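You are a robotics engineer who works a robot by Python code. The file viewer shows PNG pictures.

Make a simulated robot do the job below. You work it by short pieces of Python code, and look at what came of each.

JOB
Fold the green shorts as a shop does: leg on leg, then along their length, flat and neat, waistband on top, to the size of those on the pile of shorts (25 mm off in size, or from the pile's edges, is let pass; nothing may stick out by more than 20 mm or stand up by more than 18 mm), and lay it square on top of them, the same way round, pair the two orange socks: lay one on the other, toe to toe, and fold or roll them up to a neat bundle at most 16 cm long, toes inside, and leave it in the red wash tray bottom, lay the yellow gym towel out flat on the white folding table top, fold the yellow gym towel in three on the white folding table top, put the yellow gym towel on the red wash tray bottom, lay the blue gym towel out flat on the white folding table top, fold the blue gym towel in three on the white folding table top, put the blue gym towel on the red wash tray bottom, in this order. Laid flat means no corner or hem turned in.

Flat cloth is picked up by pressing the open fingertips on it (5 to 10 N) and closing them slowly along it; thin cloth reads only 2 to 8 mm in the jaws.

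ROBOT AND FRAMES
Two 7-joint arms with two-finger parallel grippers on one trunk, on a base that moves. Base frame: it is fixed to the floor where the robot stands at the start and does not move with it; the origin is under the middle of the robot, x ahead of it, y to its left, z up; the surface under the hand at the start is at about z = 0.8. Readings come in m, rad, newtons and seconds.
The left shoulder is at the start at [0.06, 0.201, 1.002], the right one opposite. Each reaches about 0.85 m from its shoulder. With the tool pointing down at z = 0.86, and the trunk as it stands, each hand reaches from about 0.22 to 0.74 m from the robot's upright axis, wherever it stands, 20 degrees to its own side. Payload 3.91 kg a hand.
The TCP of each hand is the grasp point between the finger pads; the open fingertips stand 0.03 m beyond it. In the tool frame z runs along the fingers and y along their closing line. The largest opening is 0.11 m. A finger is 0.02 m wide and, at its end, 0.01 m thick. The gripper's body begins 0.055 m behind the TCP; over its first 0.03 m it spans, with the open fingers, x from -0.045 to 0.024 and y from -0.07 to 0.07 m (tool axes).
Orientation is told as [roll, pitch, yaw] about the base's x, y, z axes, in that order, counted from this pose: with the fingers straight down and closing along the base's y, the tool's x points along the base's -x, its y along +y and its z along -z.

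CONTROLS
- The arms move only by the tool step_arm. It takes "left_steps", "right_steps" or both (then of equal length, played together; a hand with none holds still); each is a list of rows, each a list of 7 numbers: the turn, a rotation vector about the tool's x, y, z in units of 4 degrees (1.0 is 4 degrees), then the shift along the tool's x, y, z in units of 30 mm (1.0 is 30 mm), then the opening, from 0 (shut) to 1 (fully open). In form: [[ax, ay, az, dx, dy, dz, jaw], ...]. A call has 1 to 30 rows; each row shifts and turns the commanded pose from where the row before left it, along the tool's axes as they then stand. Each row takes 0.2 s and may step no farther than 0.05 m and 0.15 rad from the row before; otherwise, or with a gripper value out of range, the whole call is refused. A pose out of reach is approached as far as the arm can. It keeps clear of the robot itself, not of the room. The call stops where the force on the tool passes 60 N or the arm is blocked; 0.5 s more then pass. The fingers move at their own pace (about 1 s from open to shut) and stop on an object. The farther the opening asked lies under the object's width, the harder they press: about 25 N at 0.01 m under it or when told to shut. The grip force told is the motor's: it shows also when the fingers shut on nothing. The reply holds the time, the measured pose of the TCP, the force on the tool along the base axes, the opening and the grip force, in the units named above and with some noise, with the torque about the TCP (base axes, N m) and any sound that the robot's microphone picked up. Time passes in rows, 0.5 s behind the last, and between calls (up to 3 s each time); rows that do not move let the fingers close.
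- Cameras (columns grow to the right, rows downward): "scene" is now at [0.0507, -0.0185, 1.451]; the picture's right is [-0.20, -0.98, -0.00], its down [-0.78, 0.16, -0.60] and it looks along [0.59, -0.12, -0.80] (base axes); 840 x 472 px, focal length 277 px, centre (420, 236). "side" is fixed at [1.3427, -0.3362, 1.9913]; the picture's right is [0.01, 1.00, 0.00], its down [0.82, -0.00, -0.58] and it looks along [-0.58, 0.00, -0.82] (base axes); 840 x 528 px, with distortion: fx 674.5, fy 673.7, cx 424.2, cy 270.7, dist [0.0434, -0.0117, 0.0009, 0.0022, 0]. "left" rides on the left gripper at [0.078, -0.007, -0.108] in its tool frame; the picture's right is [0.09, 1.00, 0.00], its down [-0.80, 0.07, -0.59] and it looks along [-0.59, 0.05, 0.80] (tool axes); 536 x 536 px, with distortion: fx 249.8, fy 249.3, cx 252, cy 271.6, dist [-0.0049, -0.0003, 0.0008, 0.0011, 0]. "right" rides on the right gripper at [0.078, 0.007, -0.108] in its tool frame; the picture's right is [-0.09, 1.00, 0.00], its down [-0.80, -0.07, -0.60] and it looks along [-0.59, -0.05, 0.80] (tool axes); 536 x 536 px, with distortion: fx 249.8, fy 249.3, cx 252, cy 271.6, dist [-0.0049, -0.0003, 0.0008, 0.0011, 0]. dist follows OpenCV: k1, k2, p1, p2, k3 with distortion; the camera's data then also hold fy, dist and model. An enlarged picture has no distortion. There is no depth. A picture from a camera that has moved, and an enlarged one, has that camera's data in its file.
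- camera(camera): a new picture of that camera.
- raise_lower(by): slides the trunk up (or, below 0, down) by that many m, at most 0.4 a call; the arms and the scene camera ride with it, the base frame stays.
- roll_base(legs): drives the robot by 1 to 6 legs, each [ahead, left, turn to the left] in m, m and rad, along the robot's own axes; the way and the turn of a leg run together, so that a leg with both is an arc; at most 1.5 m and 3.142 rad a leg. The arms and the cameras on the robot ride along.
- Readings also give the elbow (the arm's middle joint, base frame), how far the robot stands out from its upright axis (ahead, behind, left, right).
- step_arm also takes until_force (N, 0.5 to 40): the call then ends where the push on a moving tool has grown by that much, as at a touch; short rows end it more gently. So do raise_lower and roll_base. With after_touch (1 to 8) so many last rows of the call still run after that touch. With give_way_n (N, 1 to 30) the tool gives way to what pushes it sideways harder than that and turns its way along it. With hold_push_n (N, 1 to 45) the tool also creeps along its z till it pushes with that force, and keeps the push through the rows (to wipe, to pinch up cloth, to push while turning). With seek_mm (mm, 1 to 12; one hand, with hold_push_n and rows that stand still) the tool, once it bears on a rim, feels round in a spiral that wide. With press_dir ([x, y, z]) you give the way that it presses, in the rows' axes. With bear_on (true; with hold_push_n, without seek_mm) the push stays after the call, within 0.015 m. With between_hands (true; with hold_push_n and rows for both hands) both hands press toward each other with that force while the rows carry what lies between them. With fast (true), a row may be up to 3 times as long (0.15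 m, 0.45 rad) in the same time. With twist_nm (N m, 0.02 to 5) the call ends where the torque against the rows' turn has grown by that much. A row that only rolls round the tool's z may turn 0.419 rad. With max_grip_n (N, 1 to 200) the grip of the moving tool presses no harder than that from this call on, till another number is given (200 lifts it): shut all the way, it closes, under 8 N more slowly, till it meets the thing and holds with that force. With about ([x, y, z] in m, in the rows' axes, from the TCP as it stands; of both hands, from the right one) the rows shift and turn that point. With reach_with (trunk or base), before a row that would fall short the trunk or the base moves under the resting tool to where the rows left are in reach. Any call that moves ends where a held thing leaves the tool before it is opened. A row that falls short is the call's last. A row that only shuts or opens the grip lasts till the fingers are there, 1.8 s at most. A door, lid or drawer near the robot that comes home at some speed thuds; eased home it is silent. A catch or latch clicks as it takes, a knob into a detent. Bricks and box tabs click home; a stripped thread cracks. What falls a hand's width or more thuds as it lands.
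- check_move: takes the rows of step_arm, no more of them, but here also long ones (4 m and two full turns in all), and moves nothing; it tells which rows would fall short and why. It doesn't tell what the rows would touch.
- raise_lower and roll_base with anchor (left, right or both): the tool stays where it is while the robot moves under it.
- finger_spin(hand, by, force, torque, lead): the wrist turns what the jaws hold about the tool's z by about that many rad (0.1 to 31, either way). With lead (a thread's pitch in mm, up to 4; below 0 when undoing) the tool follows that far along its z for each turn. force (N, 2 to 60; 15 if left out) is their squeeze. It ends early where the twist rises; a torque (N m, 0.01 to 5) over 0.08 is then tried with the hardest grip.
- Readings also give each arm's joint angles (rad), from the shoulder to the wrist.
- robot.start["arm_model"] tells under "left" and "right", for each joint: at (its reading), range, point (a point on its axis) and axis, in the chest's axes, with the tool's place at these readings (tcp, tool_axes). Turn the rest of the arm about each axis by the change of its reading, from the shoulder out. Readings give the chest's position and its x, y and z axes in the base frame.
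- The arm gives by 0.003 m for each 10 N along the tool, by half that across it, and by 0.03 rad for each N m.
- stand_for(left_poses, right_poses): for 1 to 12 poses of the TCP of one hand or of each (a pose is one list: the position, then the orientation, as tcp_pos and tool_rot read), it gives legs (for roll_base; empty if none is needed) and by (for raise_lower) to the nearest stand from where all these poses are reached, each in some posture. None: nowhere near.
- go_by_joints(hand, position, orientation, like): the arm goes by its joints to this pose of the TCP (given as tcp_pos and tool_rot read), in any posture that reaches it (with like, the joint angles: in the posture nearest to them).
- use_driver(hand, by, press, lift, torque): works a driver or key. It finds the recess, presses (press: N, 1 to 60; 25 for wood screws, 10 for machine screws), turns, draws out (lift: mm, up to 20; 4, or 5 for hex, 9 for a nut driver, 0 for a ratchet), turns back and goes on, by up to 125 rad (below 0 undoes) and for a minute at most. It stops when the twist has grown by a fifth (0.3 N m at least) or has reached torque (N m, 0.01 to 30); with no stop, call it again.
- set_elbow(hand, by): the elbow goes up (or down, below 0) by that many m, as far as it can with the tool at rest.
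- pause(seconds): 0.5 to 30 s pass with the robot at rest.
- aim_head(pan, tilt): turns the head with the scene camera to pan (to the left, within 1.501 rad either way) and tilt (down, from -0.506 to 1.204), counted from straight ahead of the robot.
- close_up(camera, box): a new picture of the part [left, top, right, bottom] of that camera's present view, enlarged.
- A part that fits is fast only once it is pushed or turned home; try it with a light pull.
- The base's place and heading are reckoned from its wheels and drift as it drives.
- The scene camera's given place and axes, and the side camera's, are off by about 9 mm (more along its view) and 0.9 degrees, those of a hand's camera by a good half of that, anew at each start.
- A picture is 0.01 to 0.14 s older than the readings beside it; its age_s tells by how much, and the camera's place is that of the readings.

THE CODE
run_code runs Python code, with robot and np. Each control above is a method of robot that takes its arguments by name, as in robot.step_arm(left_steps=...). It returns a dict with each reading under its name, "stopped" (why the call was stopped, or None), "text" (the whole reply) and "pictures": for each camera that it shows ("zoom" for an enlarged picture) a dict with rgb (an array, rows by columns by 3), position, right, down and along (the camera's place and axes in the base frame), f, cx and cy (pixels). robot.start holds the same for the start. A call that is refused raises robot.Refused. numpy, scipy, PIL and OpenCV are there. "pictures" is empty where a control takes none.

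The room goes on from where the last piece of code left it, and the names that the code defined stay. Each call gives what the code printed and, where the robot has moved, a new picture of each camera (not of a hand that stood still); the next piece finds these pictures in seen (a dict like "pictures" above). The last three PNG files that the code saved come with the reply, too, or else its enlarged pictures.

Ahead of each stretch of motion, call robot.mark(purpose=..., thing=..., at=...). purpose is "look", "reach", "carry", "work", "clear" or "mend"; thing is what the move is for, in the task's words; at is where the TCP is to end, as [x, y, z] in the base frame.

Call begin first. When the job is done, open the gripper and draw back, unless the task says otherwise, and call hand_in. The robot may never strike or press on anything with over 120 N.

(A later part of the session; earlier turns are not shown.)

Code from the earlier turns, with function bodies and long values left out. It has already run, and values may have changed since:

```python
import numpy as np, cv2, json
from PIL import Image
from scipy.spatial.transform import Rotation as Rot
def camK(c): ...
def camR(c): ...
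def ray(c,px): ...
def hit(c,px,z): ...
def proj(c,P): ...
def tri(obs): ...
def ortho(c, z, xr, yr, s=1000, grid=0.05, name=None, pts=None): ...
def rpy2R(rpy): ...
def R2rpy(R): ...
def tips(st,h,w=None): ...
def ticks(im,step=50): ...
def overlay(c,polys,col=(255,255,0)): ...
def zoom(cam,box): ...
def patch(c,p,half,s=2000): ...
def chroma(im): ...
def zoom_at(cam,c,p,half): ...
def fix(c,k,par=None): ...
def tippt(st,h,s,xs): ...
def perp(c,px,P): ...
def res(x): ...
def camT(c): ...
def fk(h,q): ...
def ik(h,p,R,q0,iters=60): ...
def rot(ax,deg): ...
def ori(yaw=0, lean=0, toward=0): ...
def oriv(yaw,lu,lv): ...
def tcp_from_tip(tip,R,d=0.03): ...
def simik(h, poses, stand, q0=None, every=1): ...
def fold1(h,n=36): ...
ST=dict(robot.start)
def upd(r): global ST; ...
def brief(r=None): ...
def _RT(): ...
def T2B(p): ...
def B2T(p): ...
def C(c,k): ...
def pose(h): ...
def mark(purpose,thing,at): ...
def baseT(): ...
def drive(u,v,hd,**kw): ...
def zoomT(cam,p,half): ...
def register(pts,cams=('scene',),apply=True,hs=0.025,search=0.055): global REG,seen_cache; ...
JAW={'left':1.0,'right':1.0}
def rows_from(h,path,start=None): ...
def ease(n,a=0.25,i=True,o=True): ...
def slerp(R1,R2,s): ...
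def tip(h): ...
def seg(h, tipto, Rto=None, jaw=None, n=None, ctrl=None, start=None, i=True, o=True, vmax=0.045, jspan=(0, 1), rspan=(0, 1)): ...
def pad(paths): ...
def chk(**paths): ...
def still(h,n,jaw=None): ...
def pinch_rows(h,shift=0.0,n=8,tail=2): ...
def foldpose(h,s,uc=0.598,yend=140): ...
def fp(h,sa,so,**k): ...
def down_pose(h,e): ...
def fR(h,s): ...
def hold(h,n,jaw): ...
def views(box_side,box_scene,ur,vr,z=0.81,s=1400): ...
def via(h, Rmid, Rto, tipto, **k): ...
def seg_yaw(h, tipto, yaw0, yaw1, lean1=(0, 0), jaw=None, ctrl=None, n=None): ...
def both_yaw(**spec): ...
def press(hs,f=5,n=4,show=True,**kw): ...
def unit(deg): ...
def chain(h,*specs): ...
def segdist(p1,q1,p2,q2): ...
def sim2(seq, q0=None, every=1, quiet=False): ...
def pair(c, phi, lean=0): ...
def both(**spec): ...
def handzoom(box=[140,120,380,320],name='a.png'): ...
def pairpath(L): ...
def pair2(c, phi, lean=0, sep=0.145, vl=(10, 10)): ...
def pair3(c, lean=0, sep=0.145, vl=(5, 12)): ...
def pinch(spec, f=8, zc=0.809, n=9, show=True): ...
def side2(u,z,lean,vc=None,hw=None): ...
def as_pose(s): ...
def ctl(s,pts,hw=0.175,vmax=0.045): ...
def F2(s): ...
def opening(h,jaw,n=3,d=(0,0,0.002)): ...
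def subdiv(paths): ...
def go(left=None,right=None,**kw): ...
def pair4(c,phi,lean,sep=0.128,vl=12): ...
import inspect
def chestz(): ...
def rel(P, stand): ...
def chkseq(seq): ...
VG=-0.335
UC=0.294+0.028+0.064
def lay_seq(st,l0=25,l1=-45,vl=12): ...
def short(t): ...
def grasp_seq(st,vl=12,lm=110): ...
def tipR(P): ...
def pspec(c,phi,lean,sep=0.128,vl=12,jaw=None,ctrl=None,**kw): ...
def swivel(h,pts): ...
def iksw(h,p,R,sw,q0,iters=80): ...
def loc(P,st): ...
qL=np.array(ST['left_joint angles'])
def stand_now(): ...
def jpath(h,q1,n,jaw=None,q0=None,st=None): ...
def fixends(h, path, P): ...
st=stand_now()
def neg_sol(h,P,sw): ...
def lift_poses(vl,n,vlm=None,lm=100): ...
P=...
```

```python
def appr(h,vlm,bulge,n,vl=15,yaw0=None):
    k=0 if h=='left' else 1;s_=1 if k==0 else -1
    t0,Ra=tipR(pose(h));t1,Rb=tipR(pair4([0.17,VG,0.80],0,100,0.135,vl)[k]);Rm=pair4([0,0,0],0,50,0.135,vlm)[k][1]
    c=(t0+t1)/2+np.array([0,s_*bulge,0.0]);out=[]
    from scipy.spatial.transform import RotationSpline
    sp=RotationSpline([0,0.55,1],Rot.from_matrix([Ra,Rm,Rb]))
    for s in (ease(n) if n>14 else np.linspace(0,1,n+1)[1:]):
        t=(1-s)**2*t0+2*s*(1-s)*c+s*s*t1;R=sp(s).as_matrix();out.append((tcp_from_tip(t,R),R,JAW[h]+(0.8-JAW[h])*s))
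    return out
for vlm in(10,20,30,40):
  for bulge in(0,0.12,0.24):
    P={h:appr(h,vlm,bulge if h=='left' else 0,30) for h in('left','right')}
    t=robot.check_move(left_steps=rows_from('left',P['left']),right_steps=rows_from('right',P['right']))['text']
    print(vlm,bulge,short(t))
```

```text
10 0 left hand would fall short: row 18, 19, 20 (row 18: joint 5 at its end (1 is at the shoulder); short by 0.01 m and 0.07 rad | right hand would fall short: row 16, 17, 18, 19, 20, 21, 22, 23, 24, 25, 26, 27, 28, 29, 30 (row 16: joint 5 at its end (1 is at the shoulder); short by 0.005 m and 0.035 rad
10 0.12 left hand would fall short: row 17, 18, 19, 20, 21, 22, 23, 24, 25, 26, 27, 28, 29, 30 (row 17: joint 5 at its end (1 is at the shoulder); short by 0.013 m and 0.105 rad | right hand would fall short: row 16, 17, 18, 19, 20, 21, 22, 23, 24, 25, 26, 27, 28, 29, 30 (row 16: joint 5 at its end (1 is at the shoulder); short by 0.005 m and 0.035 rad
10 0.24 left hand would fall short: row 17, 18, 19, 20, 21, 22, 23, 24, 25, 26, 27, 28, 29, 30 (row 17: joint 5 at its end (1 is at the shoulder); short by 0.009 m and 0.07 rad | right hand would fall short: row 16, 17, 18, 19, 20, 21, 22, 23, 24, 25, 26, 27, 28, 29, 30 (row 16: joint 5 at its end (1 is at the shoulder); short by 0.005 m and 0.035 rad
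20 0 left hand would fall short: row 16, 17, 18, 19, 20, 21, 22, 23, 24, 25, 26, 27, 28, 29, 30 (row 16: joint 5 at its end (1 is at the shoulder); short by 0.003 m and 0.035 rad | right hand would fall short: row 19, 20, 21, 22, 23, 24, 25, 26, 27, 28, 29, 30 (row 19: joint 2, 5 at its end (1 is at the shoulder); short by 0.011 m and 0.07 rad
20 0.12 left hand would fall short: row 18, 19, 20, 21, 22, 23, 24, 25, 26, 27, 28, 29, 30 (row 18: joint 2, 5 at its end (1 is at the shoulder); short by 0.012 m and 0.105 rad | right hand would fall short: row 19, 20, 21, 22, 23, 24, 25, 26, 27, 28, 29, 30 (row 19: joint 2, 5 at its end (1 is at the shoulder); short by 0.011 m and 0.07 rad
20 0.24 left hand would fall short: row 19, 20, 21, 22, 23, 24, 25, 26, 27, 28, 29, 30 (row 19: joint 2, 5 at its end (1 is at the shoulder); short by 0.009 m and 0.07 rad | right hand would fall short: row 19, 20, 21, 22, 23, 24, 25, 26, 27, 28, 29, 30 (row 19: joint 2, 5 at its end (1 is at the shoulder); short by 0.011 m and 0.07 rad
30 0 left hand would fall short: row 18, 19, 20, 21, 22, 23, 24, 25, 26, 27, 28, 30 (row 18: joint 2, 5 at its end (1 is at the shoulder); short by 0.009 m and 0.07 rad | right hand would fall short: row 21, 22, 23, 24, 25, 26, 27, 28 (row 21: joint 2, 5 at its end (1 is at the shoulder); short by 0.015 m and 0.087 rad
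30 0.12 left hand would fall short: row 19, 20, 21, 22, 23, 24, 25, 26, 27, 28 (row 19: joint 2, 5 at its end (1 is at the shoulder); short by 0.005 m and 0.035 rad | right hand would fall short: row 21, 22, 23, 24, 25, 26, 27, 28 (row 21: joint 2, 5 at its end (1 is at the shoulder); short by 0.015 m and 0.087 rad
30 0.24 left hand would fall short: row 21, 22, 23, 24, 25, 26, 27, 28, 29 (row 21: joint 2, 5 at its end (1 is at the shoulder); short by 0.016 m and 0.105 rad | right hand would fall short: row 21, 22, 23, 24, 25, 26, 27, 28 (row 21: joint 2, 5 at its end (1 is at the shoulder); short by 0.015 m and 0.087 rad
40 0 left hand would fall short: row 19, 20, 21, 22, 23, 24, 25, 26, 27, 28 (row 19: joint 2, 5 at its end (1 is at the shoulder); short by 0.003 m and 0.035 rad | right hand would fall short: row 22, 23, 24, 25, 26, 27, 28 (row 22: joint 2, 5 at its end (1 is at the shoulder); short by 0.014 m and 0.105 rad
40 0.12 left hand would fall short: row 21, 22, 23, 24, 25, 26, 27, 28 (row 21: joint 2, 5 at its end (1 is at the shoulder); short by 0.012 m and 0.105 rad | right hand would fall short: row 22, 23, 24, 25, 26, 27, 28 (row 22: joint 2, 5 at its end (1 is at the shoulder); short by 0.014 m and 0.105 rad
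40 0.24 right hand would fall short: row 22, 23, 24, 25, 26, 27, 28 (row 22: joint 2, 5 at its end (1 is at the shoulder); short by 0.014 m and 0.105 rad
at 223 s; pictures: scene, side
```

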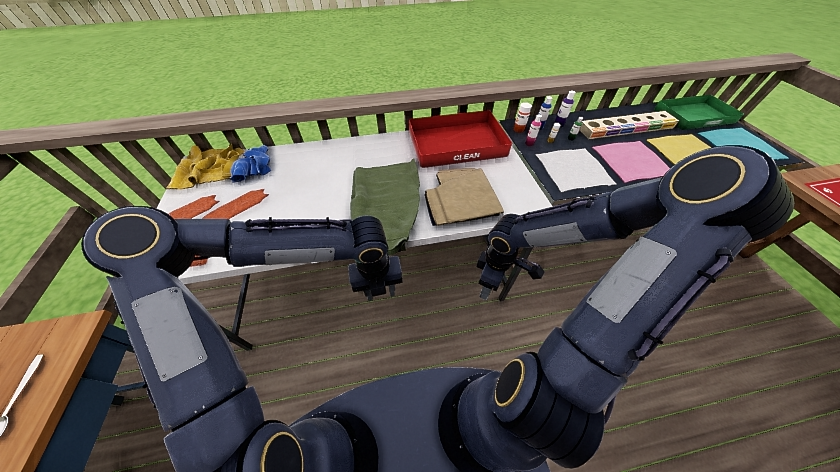

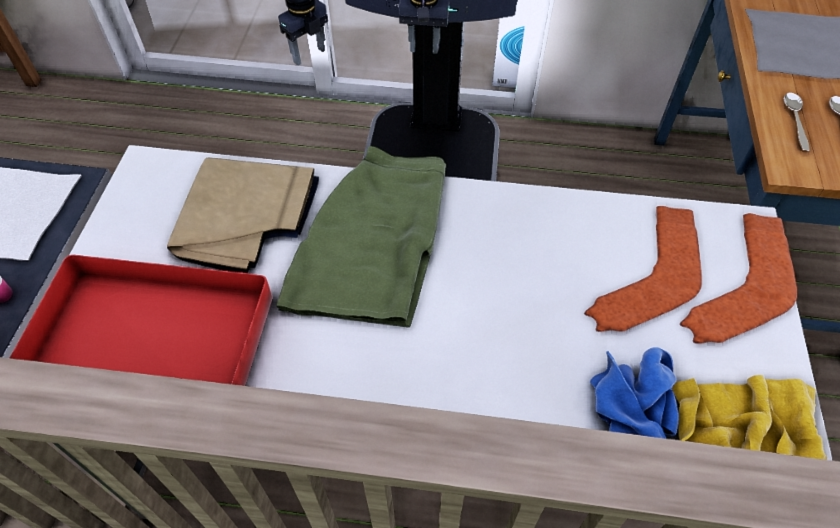

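```python
for zc in(0.57,0.65):
  for vl in(15,25):
    for lean in(90,105):
        p,R=loc(pair4([0.25,VG,0.80],0,lean,0.128,vl)[0],(-0.376,VG,0,zc));q=qL.copy();o=[]
        for sw in(130,100,70,40):
            q,e=iksw('left',p,R,sw,q);o.append(np.round(q[[1,2,4,5,6]],2).tolist())
        print(zc,vl,lean,o)
def interp_poses(A,B,n): return [(A[0]+(B[0]-A[0])*s,slerp(A[1],B[1],s)) for s in np.linspace(0,1,n+1)[1:]]
for zc in(0.57,0.65):
  for vl in(15,25):
    for lean in(90,105):
        s0=(st[0],st[1],st[2],zc);P={}
        for k,h in enumerate(('left','right')):
            A=pose(h);A1=(A[0]+[0,0,0.35],A[1]);B=rel(pair4([0.17,VG,0.80],0,lean,0.135,vl)[k],s0);Cc=rel(pair4([0.25,VG,0.80],0,lean,0.128,vl)[k],s0);D=rel(pair4([0.25,VG,0.81],0,45,0.128,vl)[k],s0)
            P[h]=[(*x,0.5) for x in interp_poses(A,A1,5)+interp_poses(A1,B,16)+interp_poses(B,Cc,2)+interp_poses(Cc,D,7)]
        t=robot.check_move(left_steps=rows_from('left',P['left']),right_steps=rows_from('right',P['right']))['text']
        print(zc,vl,lean,short(t))
```

```text
0.57 15 90 [[0.48, 1.13, -2.38, 0.63, 0.14], [0.85, 1.59, -2.39, 0.92, -0.29], [1.23, 1.91, -2.52, 1.18, -0.66], [1.56, 2.24, -2.74, 1.39, -1.03]]
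0.57 15 105 [[0.56, 1.04, -2.97, 0.81, 0.54], [0.94, 1.51, -2.89, 0.9, -0.03], [1.33, 1.83, -2.89, 1.01, -0.54], [1.69, 2.17, -2.95, 1.1, -1.02]]
0.57 25 90 [[0.45, 1.13, -2.51, 0.33, 0.25], [0.82, 1.6, -2.25, 0.63, -0.39], [1.2, 1.92, -2.31, 0.95, -0.77], [1.53, 2.25, -2.48, 1.23, -1.11]]
0.57 25 105 [[0.53, 1.05, -3.25, 0.57, 0.78], [0.91, 1.53, -2.9, 0.6, 0.0], [1.29, 1.85, -2.69, 0.75, -0.64], [1.65, 2.19, -2.66, 0.94, -1.15]]
0.65 15 90 [[0.58, 1.03, -2.7, 0.75, 0.42], [0.96, 1.49, -2.64, 0.95, -0.1], [1.37, 1.81, -2.7, 1.15, -0.55], [1.74, 2.14, -2.84, 1.32, -0.99]]
0.65 15 105 [[0.68, 0.9, -3.17, 0.99, 0.66], [1.06, 1.38, -3.14, 0.98, 0.12], [1.47, 1.71, -3.11, 0.99, -0.42], [1.86, 2.04, -3.09, 1.01, -0.96]]
0.65 25 90 [[0.55, 1.04, -2.96, 0.48, 0.63], [0.94, 1.51, -2.59, 0.65, -0.14], [1.34, 1.83, -2.51, 0.9, -0.66], [1.7, 2.16, -2.58, 1.15, -1.08]]
0.65 25 105 [[0.65, 0.92, -3.43, 0.77, 0.86], [1.02, 1.4, -3.21, 0.68, 0.19], [1.43, 1.73, -2.95, 0.71, -0.5], [1.82, 2.07, -2.79, 0.84, -1.12]]
0.57 15 90 every row is in reach
0.57 15 105 every row is in reach
0.57 25 90 every row is in reach
0.57 25 105 every row is in reach
0.65 15 90 every row is in reach
0.65 15 105 every row is in reach
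0.65 25 90 every row is in reach
0.65 25 105 every row is in reach
at 223 s; pictures: scene, side
```

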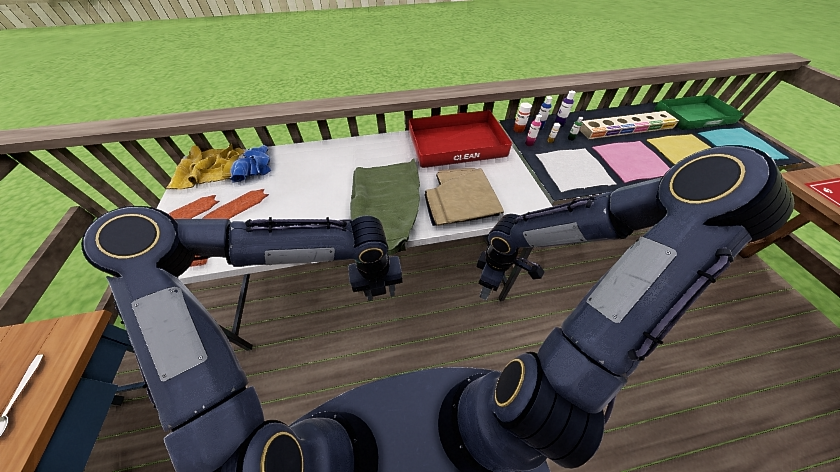

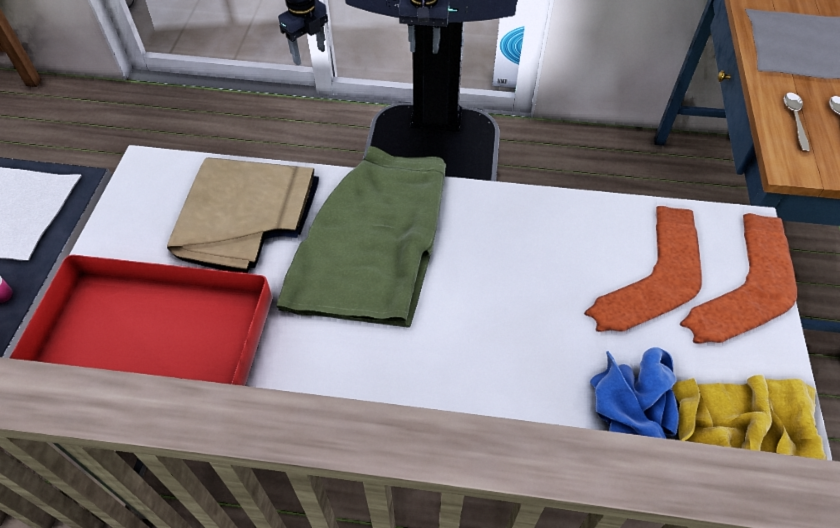

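```python
mark('reach','green shorts',[0.14,VG,0.80])
r=upd(robot.raise_lower(by=-0.40,anchor='both'));brief(r)
dz=chestz()-0.578
P=both(**pspec([0.17,VG,0.80+dz],0,95,0.135,vl=18,jaw=0.8))
chk(**P)
```

```text
left tipT [-0.0051 -0.3213  0.9515] z [-0.  0. -1.] w 0.0443 F [0.6, -0.1, 0.1] q [-0.63  0.46  0.32  0.97 -0.38  2.   -2.31]
right tipT [-0.0125 -0.6127  0.8993] z [ 0.  0. -1.] w 0.0662 F [0.3, 0.4, 0.1] q [ 0.84  0.01  1.06  1.38 -0.37  1.82 -0.74]
base [-0.4172, -0.2827, -0.128] chest z 0.742 t 229.8
19 rows: every row is in reach
at 230 s; pictures: scene, side
```

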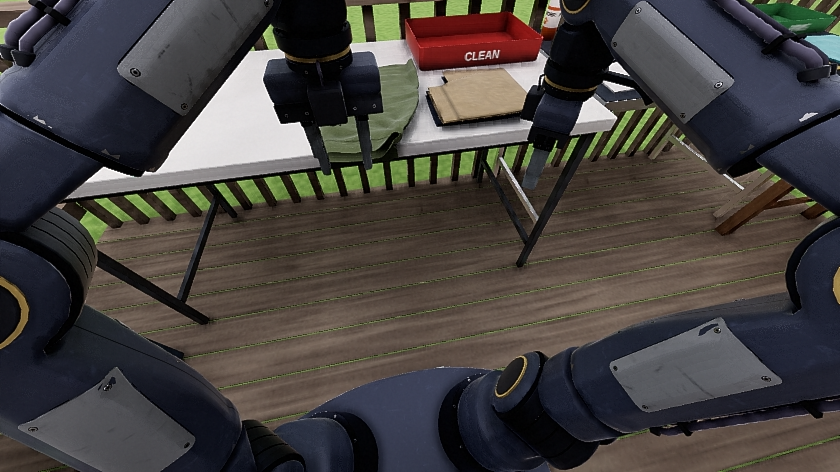

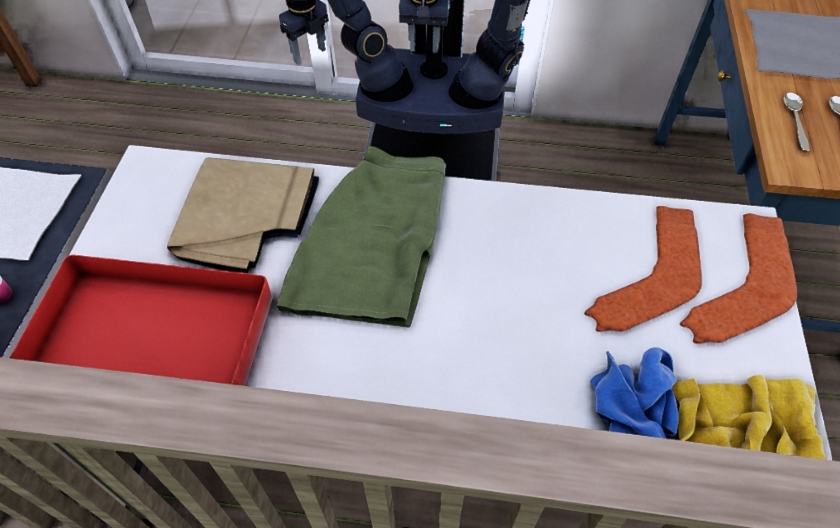

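```python
r=go(**P)
if not r['stopped']:
    r=upd(robot.raise_lower(by=float(0.578-chestz())));brief(r)
for h in('left','right'):
    Image.fromarray(zoom(h,[90,60,420,330])['rgb']).save({'left':'a.png','right':'b.png'}[h])
Image.fromarray(zoom('scene',[250,0,530,140])['rgb']).save('c.png')
```

```text
left tipT [ 0.1702 -0.2651  0.9636] z [ 0.95 -0.31  0.08] w 0.0875 F [0.4, -0.2, 0.7] q [ 1.47 -0.44  1.63  2.05 -0.3  -0.56 -1.24]
right tipT [ 0.1697 -0.4012  0.9639] z [0.95 0.31 0.08] w 0.0882 F [0.5, 0.1, -0.3] q [ 1.46 -0.61  1.5   2.05 -0.44 -0.62 -0.95]
base [-0.4172, -0.2827, -0.128] chest z 0.7421 t 236.1
  left miss mm [ 0.2  2.5 -0.4] deg 0.3
  right miss mm [-0.3  1.3 -0.1] deg 0.1
left tipT [ 0.1701 -0.2653  0.7998] z [ 0.95 -0.3   0.08] w 0.0875 F [1.2, 0.1, 1.3] q [ 1.47 -0.44  1.63  2.05 -0.29 -0.57 -1.24]
right tipT [ 0.1691 -0.4013  0.7999] z [0.95 0.31 0.08] w 0.0882 F [0.5, -0.2, 0.0] q [ 1.45 -0.61  1.5   2.05 -0.43 -0.62 -0.95]
base [-0.4172, -0.2827, -0.128] chest z 0.5783 t 238.7
at 239 s; pictures: scene, right, left, side, a.png, b.png, c.png
```

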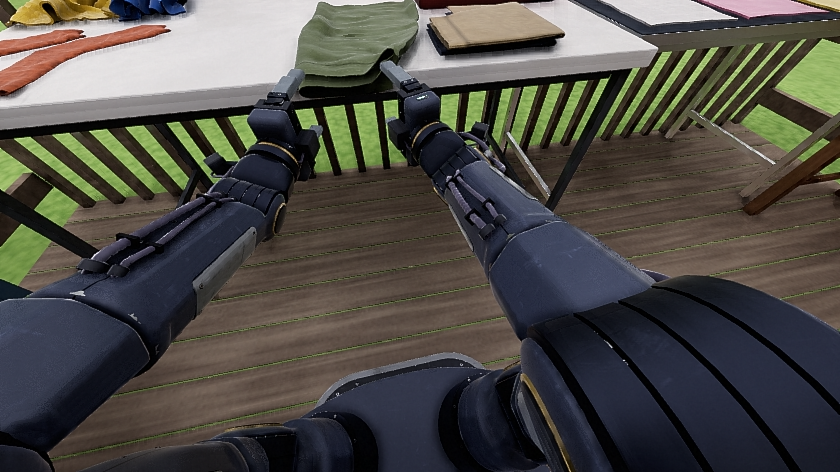

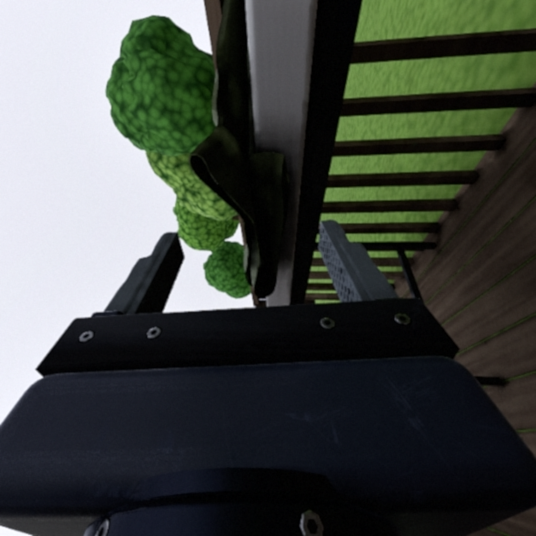

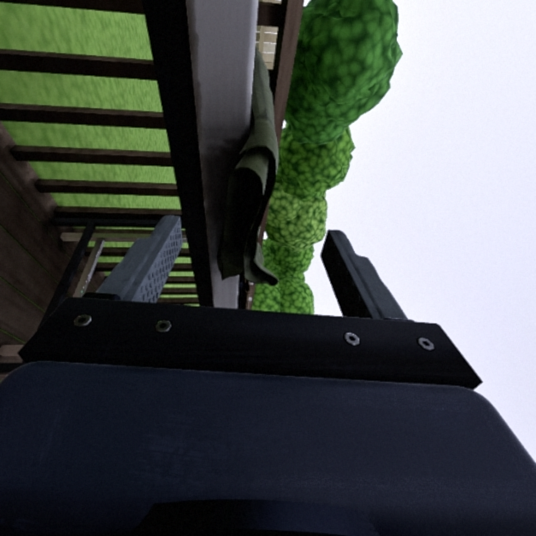

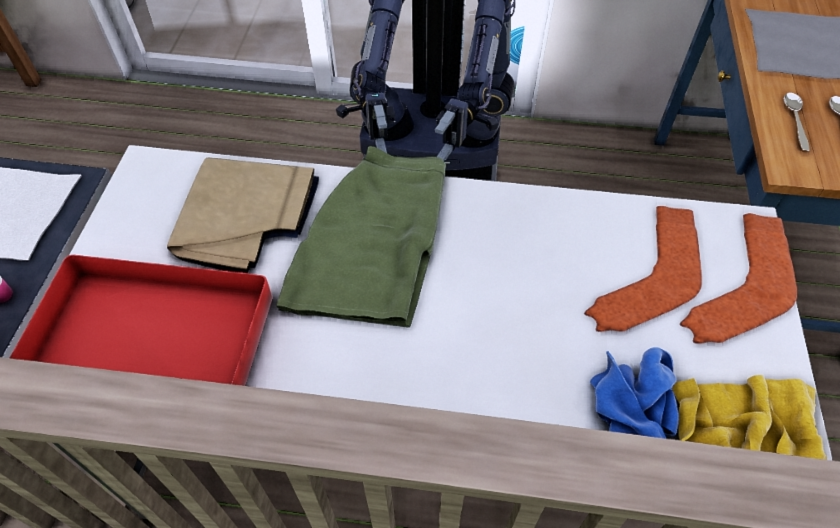

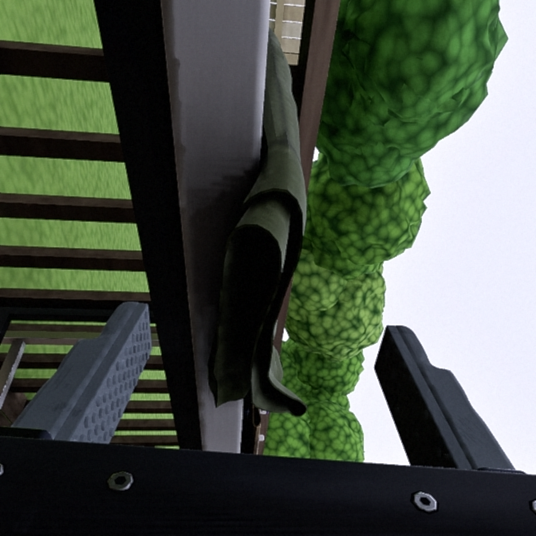

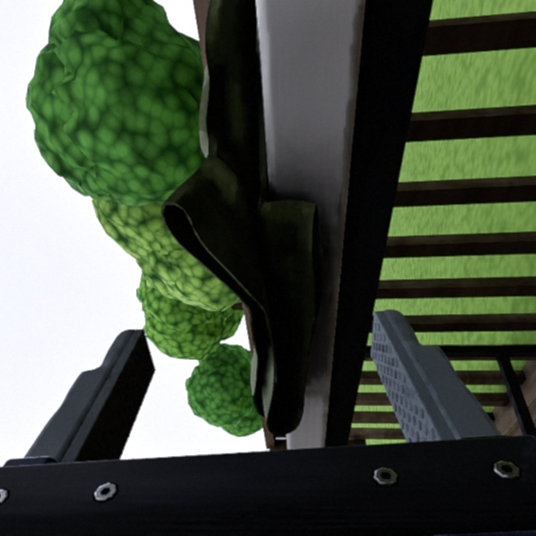

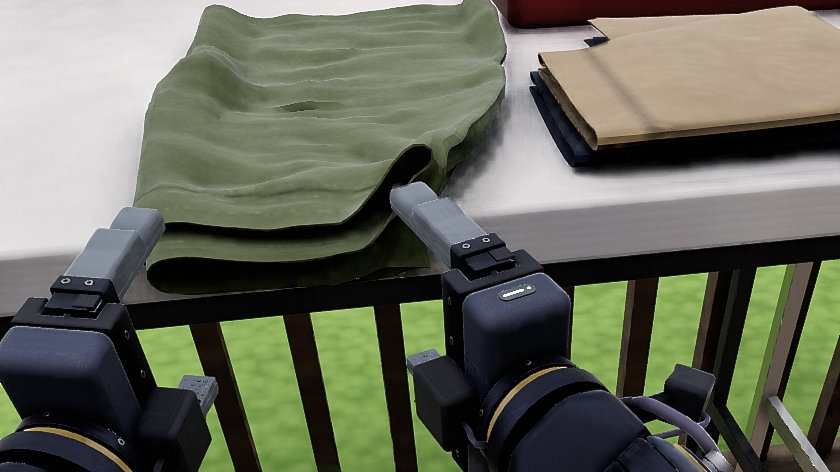

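```python
cl=C(zoom('left',[90,60,420,330]),'left');cr=C(zoom('right',[90,60,420,330]),'right');cs=C(zoom('scene',[250,0,530,140]),'scene')
print('upper corner',tri([(cl,(303,410)),(cr,(168,210)),(cs,(425,148))]))
print('lower corner',tri([(cl,(218,405)),(cr,(315,204)),(cs,(430,267))]))
print('crease loop',tri([(cl,(240,228)),(cr,(280,436)),(cs,(148,268))]))
for p in[(600,204),(830,186),(30,258),(120,249)]:print('edge top',hit(cs,p,0.801))
def ray(c,px):
    a=np.array(hit(c,px,0.5));b=np.array(hit(c,px,1.0));return a,b
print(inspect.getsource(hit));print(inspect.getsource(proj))
print(ST['left_elbow'],ST['right_elbow'])
def bright(c,g=0.5):return (255*(c['rgb']/255.)**g).astype(np.uint8)
from PIL import ImageDraw
for c,n in((cl,'a.png'),(cr,'b.png')):
    im=Image.fromarray(bright(c)).resize((1072,1072),Image.LANCZOS);d=ImageDraw.Draw(im)
    for z,col in((0.801,'red'),(0.766,'yellow')):
        for v in np.arange(-0.56,-0.1,0.02):
            x,y=proj(c,np.array([0.259,v,z]))[:2];d.ellipse([2*x-2,2*y-2,2*x+2,2*y+2],fill=col)
            if z>0.8:d.text((2*x+4,2*y),'%.2f'%v,fill='cyan')
    im.save(n)
for l1 in(45,):
  for vlm in(18,):
    P={}
    for k,h in enumerate(('left','right')):
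        A=pose(h);B=pair4([0.25,VG,0.80],0,105,0.128,18)[k];D=pair4([0.25,VG,0.83],0,50,0.128,vlm)[k];E=pair4([0.25,VG,1.28-0.564],0,25,0.128,15)[k]
        P[h]=[(*x,0.5) for x in interp_poses(A,B,4)+interp_poses(B,D,16)+interp_poses(D,E,10)]
    print(robot.check_move(left_steps=rows_from('left',P['left']),right_steps=rows_from('right',P['right']))['text'])
```

```text
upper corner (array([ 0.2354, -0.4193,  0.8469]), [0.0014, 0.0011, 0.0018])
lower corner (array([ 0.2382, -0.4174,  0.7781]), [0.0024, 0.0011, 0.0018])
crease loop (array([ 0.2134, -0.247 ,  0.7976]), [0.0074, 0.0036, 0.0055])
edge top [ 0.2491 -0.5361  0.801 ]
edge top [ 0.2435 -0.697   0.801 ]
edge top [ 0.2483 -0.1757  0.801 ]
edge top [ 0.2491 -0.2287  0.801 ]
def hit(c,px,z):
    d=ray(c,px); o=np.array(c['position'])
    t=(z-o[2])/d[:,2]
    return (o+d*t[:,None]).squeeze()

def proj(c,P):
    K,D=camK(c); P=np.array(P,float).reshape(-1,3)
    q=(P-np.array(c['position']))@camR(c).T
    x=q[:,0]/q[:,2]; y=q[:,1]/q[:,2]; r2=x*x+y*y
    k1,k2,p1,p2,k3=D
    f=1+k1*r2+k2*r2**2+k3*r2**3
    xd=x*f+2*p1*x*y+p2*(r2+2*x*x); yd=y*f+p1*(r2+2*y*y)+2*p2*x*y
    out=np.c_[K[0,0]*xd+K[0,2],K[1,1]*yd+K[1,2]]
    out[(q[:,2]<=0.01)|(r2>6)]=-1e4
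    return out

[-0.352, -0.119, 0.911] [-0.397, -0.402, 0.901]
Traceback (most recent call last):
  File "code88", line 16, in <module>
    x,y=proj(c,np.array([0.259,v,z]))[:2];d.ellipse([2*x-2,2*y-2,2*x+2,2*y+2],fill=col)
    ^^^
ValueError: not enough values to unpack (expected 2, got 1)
at 239 s; pictures: 444_zoom.png, 445_zoom.png, 446_zoom.png
```

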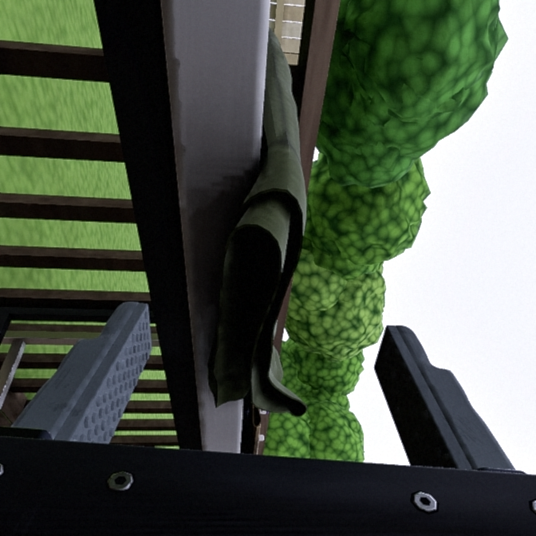

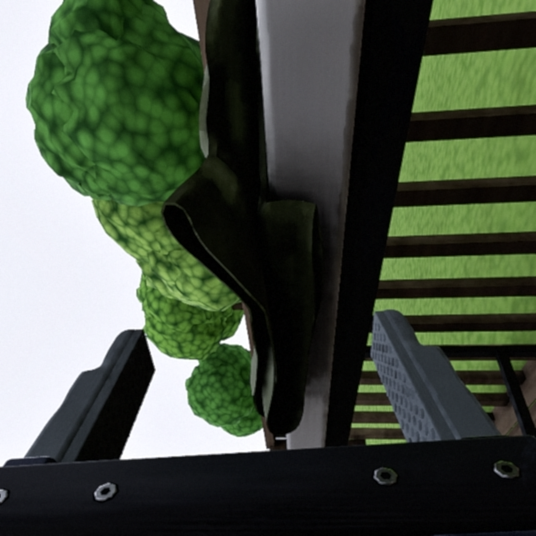

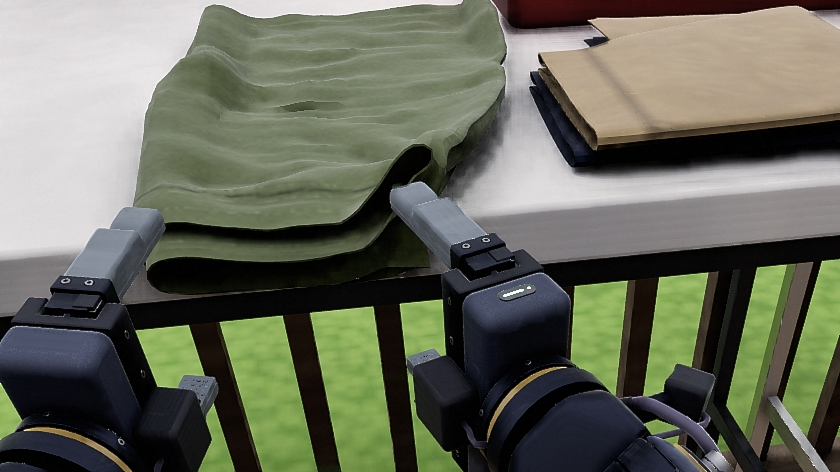

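```python
import cv2
def ray(c,px):
    K,D=camK(c);p=cv2.undistortPoints(np.array(px,float).reshape(-1,1,2),np.array(K,float),np.array(D,float)).reshape(-1,2)
    d=np.c_[p,np.ones(len(p))]@camR(c);return d/np.linalg.norm(d,axis=1)[:,None]
print(hit(cs,(600,204),0.801),tri([(cl,(218,405)),(cr,(315,204)),(cs,(430,267))]))
def hitu(c,px,u):
    d=ray(c,px);o=np.array(c['position']);return (o+d*((u-o[0])/d[:,0])[:,None]).squeeze()
for u in(0.25,0.26):
    print(u,'top L',hitu(cl,[(268,10),(263,150)],u).round(4).tolist(),'bot L',hitu(cl,[(163,10),(180,200),(201,440)],u).round(4).tolist())
    print(u,'top R',hitu(cr,[(257,10),(266,180)],u).round(4).tolist(),'bot R',hitu(cr,[(365,10),(345,220),(326,440)],u).round(4).tolist())
    print(u,'top S',hitu(cs,[(600,204),(30,258)],u).round(4).tolist(),'bot S',hitu(cs,[(600,257),(10,317),(200,297)],u).round(4).tolist())
for c,n in((cl,'a.png'),(cr,'b.png')):
    im=Image.fromarray(bright(c)).resize((1072,1072),Image.LANCZOS);d=ImageDraw.Draw(im)
    for z,col in((0.801,'red'),(0.766,'yellow')):
        for v in np.arange(-0.56,-0.1,0.02):
            x,y=proj(c,np.array([0.259,v,z]))[0];d.ellipse([2*x-2,2*y-2,2*x+2,2*y+2],fill=col)
            if z<0.8:d.text((2*x+4,2*y),'%.2f'%v,fill='cyan')
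    im.save(n)
for vlm in(10,18,28):
    P={}
    for k,h in enumerate(('left','right')):
        A=pose(h);B=pair4([0.25,VG,0.80],0,105,0.128,18)[k];D=pair4([0.25,VG,0.83],0,50,0.128,vlm)[k];E=pair4([0.25,VG,1.28-0.564],0,25,0.128,15)[k]
        P[h]=[(*x,0.5) for x in interp_poses(A,B,4)+interp_poses(B,D,16)+interp_poses(D,E,10)]
    print(vlm,robot.check_move(left_steps=rows_from('left',P['left']),right_steps=rows_from('right',P['right']))['text'])
```

```text
[ 0.2491 -0.5361  0.801 ] (array([ 0.2382, -0.4174,  0.7781]), [0.0024, 0.0011, 0.0018])
0.25 top L [[0.25, -0.1879, 0.7982], [0.25, -0.2328, 0.8003]] bot L [[0.25, -0.1907, 0.7625], [0.25, -0.2575, 0.7628], [0.25, -0.493, 0.7636]]
0.25 top R [[0.25, -0.4825, 0.7992], [0.25, -0.4229, 0.8004]] bot R [[0.25, -0.4801, 0.7613], [0.25, -0.4009, 0.7615], [0.25, -0.1702, 0.76]]
0.25 top S [[0.25, -0.5364, 0.8006], [0.25, -0.1751, 0.8003]] bot S [[0.25, -0.5393, 0.7665], [0.25, -0.148, 0.7665], [0.25, -0.267, 0.7669]]
0.26 top L [[0.26, -0.1898, 0.7989], [0.26, -0.2371, 0.8012]] bot L [[0.26, -0.1927, 0.7613], [0.26, -0.2631, 0.7617], [0.26, -0.5112, 0.7625]]
0.26 top R [[0.26, -0.4806, 0.8001], [0.26, -0.4179, 0.8013]] bot R [[0.26, -0.478, 0.7603], [0.26, -0.3947, 0.7604], [0.26, -0.1521, 0.7589]]
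0.26 top S [[0.26, -0.5395, 0.7966], [0.26, -0.172, 0.7963]] bot S [[0.26, -0.5424, 0.7619], [0.26, -0.1444, 0.7619], [0.26, -0.2655, 0.7623]]
10 every row is in reach
18 right hand would fall short: row 30 (row 30: joint 1 at its end (1 is at the shoulder); short by 0.004 m and 0.017 rad; another posture of the arm reaches the last pose; with reach_with the robot looks for a place from which the rows are in reach)
28 left hand would fall short: row 30 (row 30: joint 1 at its end (1 is at the shoulder); short by 0.007 m and 0.035 rad; another posture of the arm reaches the last pose; with reach_with the robot looks for a place from which the rows are in reach)
right hand would fall short: row 30 (row 30: joint 1 at its end (1 is at the shoulder); short by 0.003 m and 0.017 rad; another posture of the arm reaches the last pose; with reach_with the robot looks for a place from which the rows are in reach)
at 239 s; pictures: scene, side, a.png, b.png
```

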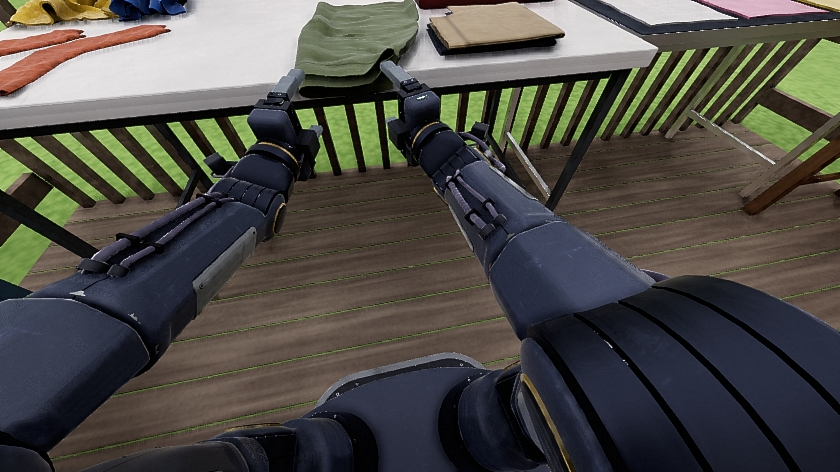

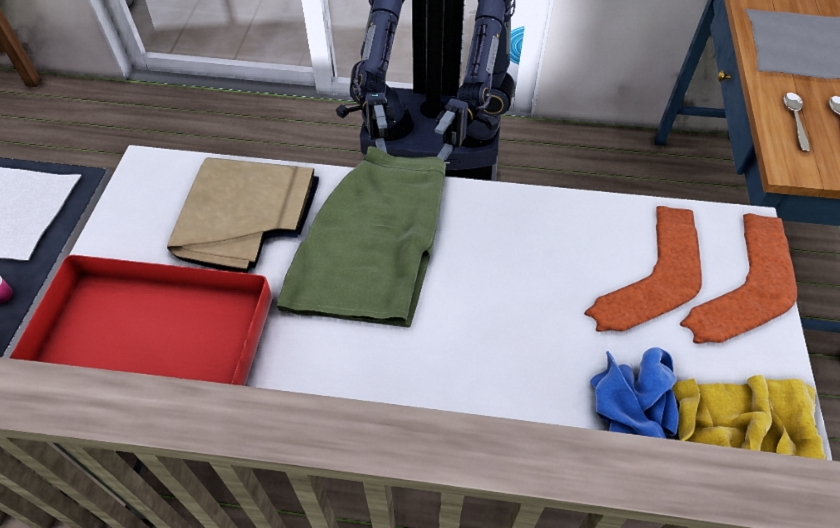

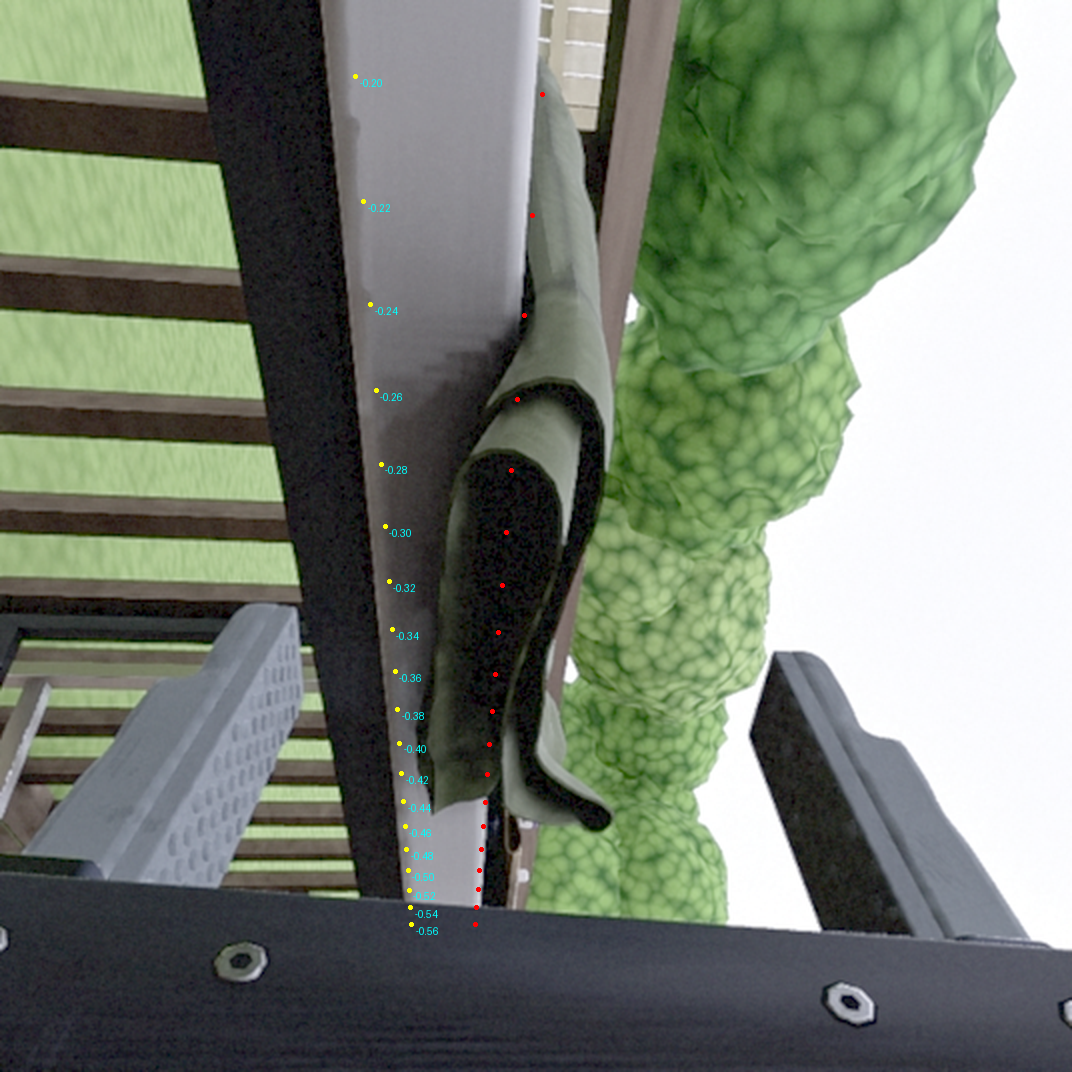

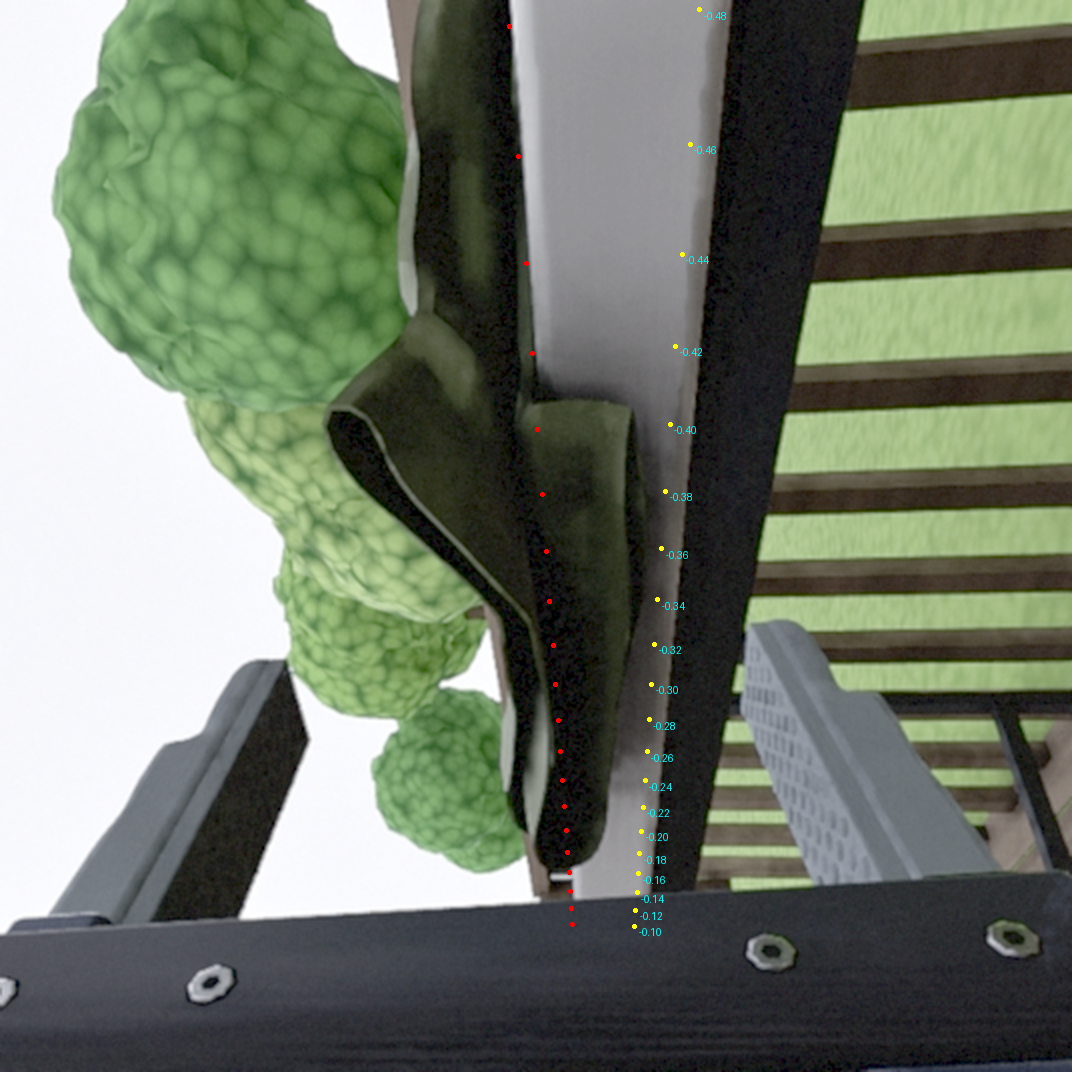

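```python
VG=-0.3315;SEP=0.124
s0=stand_now();A_=(-0.02,-0.53,25,1.142);B_=(-0.02,-0.78,25,1.142)
def relpair(c,phi,lean,st,vl=12): return [rel(x,st)[:2] for x in pair4(c,phi,lean,SEP,vl)]
keys=[([pose('left'),pose('right')],0),(relpair([0.252,VG,0.815],0,95,s0),1),(relpair([0.272,VG,0.82],0,85,s0),2),(relpair([0.29,VG,0.85],0,55,s0),8),
      (relpair([0.48,-0.30,1.35],55,30,A_),5),(relpair([UC,-0.30,1.27],90,20,A_),5),(relpair([UC,-0.47,1.13],90,25,A_),2),(relpair([UC,-0.85,1.145],90,15,B_),2),(relpair([UC,-0.83,1.08],90,0,B_),1),(relpair([UC,-0.58,0.85],90,-40,B_),4)]
def chkkeys(keys):
    P={h:[] for h in('left','right')}
    for (a,_),(b,n) in zip(keys[:-1],keys[1:]):
        for k,h in enumerate(P):P[h]+=[(*x,0.3) for x in interp_poses(a[k],b[k],n)]
    return robot.check_move(left_steps=rows_from('left',P['left']),right_steps=rows_from('right',P['right']))['text']
print(chkkeys(keys))
print([swivel(h,fk(h,ST[h+'_joint angles'])[2]) for h in('left','right')])
```

```text
left hand would fall short: row 22, 23, 24, 25, 29, 30 (row 22: the arm would meet the other arm; short by 0.096 m and 0.035 rad; another posture of the arm reaches the last pose; with reach_with the robot looks for a place from which the rows are in reach)
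right hand would fall short: row 16, 17, 18, 19, 22, 23, 24, 25, 26, 27, 28, 29, 30 (row 16: joint 1 at its end (1 is at the shoulder); short by 0.017 m and 0.14 rad; another posture of the arm reaches the last pose; with reach_with the robot looks for a place from which the rows are in reach)
[np.float64(-173.0291191615342), np.float64(-161.45628284155933)]
at 239 s; pictures: scene, side
```

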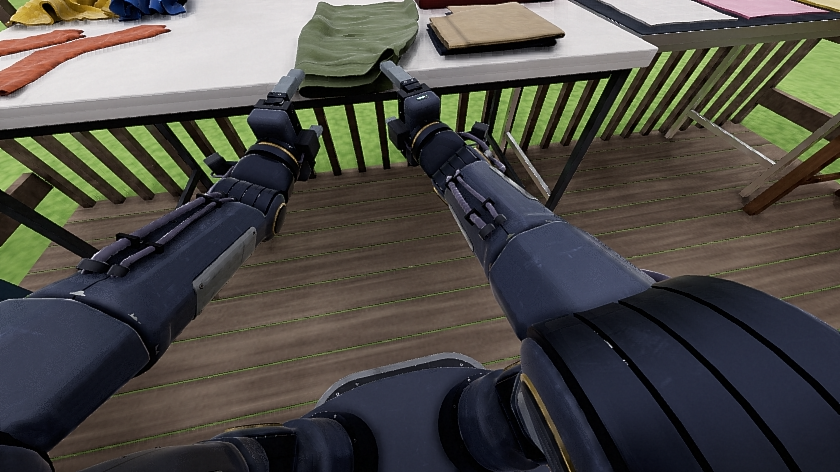

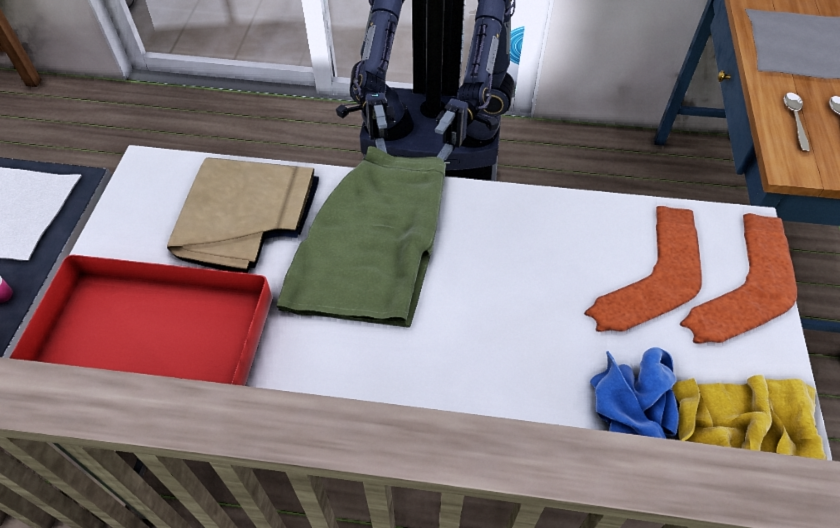

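```python
G=pair4([0.17,VG,0.8145],0,92,SEP+0.006,14)
for k,h in enumerate(('left','right')):
    q0=np.array(ST[h+'_joint angles']);q=q0.copy();p,R=loc(G[k],s0)
    for sw in(190,180,170,160,150,140,130,120,110):
        q,e=iksw(h,p,R,sw,q);w=q.copy();w[4]-=np.pi;w[6]+=np.pi;w[5]*=-1
        o=[]
        for qq in(q,w):
            T=np.array([tipR(x)[0] for x in jpath(h,qq,20)]);o.append((np.round(T.min(0),2).tolist(),np.round(T.max(0),2).tolist()))
        print(h,sw,np.round(q,2),o[0],'| flipped',np.round(w[4:],2),o[1])
```

```text
left 190 [ 1.36 -0.48  1.56  1.98 -0.18 -0.38 -1.27] ([0.17, -0.27, 0.8], [0.17, -0.26, 0.81]) | flipped [-3.32  0.38  1.87] ([0.15, -0.29, 0.69], [0.18, -0.22, 0.81])
left 180 [ 1.38 -0.34  1.68  1.98  0.11 -0.38 -1.68] ([0.17, -0.27, 0.8], [0.17, -0.26, 0.81]) | flipped [-3.03  0.38  1.46] ([0.15, -0.29, 0.7], [0.17, -0.24, 0.81])
left 170 [ 1.49 -0.2   1.9   1.98  0.38 -0.42 -2.07] ([0.17, -0.27, 0.8], [0.17, -0.26, 0.81]) | flipped [-2.76  0.42  1.08] ([0.15, -0.3, 0.7], [0.17, -0.25, 0.81])
left 160 [ 2.12 -0.09  2.63  1.98  0.57 -0.49 -2.38] ([0.17, -0.27, 0.78], [0.19, -0.26, 0.81]) | flipped [-2.57  0.49  0.77] ([0.15, -0.31, 0.67], [0.17, -0.26, 0.81])
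left 150 [ 3.5  -0.13  4.1   1.98  0.69 -0.58 -2.62] ([0.17, -0.29, 0.72], [0.21, -0.26, 0.81]) | flipped [-2.45  0.58  0.52] ([0.15, -0.33, 0.61], [0.18, -0.27, 0.81])
left 140 [ 3.79 -0.26  4.5   1.98  0.76 -0.68 -2.81] ([0.17, -0.31, 0.69], [0.21, -0.26, 0.81]) | flipped [-2.38  0.68  0.33] ([0.14, -0.34, 0.57], [0.18, -0.27, 0.81])
left 130 [ 3.85 -0.4   4.66  1.98  0.8  -0.78 -2.97] ([0.17, -0.34, 0.68], [0.2, -0.27, 0.81]) | flipped [-2.35  0.78  0.17] ([0.13, -0.36, 0.54], [0.18, -0.27, 0.81])
left 120 [ 3.85 -0.53  4.76  1.98  0.8  -0.89 -3.11] ([0.17, -0.37, 0.66], [0.2, -0.27, 0.81]) | flipped [-2.34  0.89  0.03] ([0.11, -0.38, 0.51], [0.17, -0.27, 0.81])
left 110 [ 3.83 -0.67  4.85  1.98  0.79 -1.   -3.24] ([0.17, -0.4, 0.64], [0.19, -0.27, 0.81]) | flipped [-2.35  1.   -0.1 ] ([0.09, -0.4, 0.48], [0.17, -0.27, 0.81])
right 190 [ 1.35 -0.47  1.56  1.99 -0.11 -0.38 -1.34] ([0.17, -0.4, 0.8], [0.17, -0.4, 0.81]) | flipped [-3.26  0.38  1.8 ] ([0.15, -0.45, 0.69], [0.18, -0.38, 0.81])
right 180 [ 1.36 -0.33  1.68  1.99  0.18 -0.38 -1.75] ([0.17, -0.4, 0.8], [0.17, -0.4, 0.81]) | flipped [-2.96  0.38  1.39] ([0.15, -0.43, 0.69], [0.17, -0.38, 0.81])
right 170 [ 1.48 -0.2   1.89  1.99  0.43 -0.43 -2.12] ([0.17, -0.4, 0.8], [0.18, -0.4, 0.81]) | flipped [-2.71  0.43  1.03] ([0.15, -0.41, 0.69], [0.17, -0.38, 0.81])
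right 160 [ 2.13 -0.08  2.65  1.99  0.61 -0.51 -2.41] ([0.17, -0.4, 0.77], [0.2, -0.39, 0.81]) | flipped [-2.53  0.51  0.73] ([0.16, -0.4, 0.64], [0.18, -0.37, 0.81])
right 150 [ 3.52 -0.13  4.14  1.99  0.72 -0.6  -2.64] ([0.17, -0.4, 0.68], [0.22, -0.38, 0.81]) | flipped [-2.43  0.6   0.5 ] ([0.15, -0.4, 0.56], [0.18, -0.35, 0.81])
right 140 [ 3.8  -0.26  4.51  1.99  0.78 -0.7  -2.82] ([0.17, -0.4, 0.65], [0.22, -0.35, 0.81]) | flipped [-2.37  0.7   0.32] ([0.14, -0.4, 0.52], [0.18, -0.33, 0.81])
right 130 [ 3.85 -0.4   4.67  1.99  0.8  -0.81 -2.98] ([0.17, -0.4, 0.63], [0.21, -0.32, 0.81]) | flipped [-2.34  0.81  0.16] ([0.13, -0.4, 0.5], [0.18, -0.31, 0.81])
right 120 [ 3.85 -0.54  4.77  1.99  0.81 -0.92 -3.12] ([0.17, -0.4, 0.62], [0.21, -0.29, 0.81]) | flipped [-2.34  0.92  0.03] ([0.11, -0.4, 0.47], [0.18, -0.29, 0.81])
right 110 [ 3.82 -0.68  4.85  1.99  0.79 -1.03 -3.24] ([0.17, -0.4, 0.6], [0.2, -0.26, 0.81]) | flipped [-2.35  1.03 -0.1 ] ([0.09, -0.4, 0.44], [0.18, -0.26, 0.81])
at 239 s; pictures: none, as the robot has not moved
```

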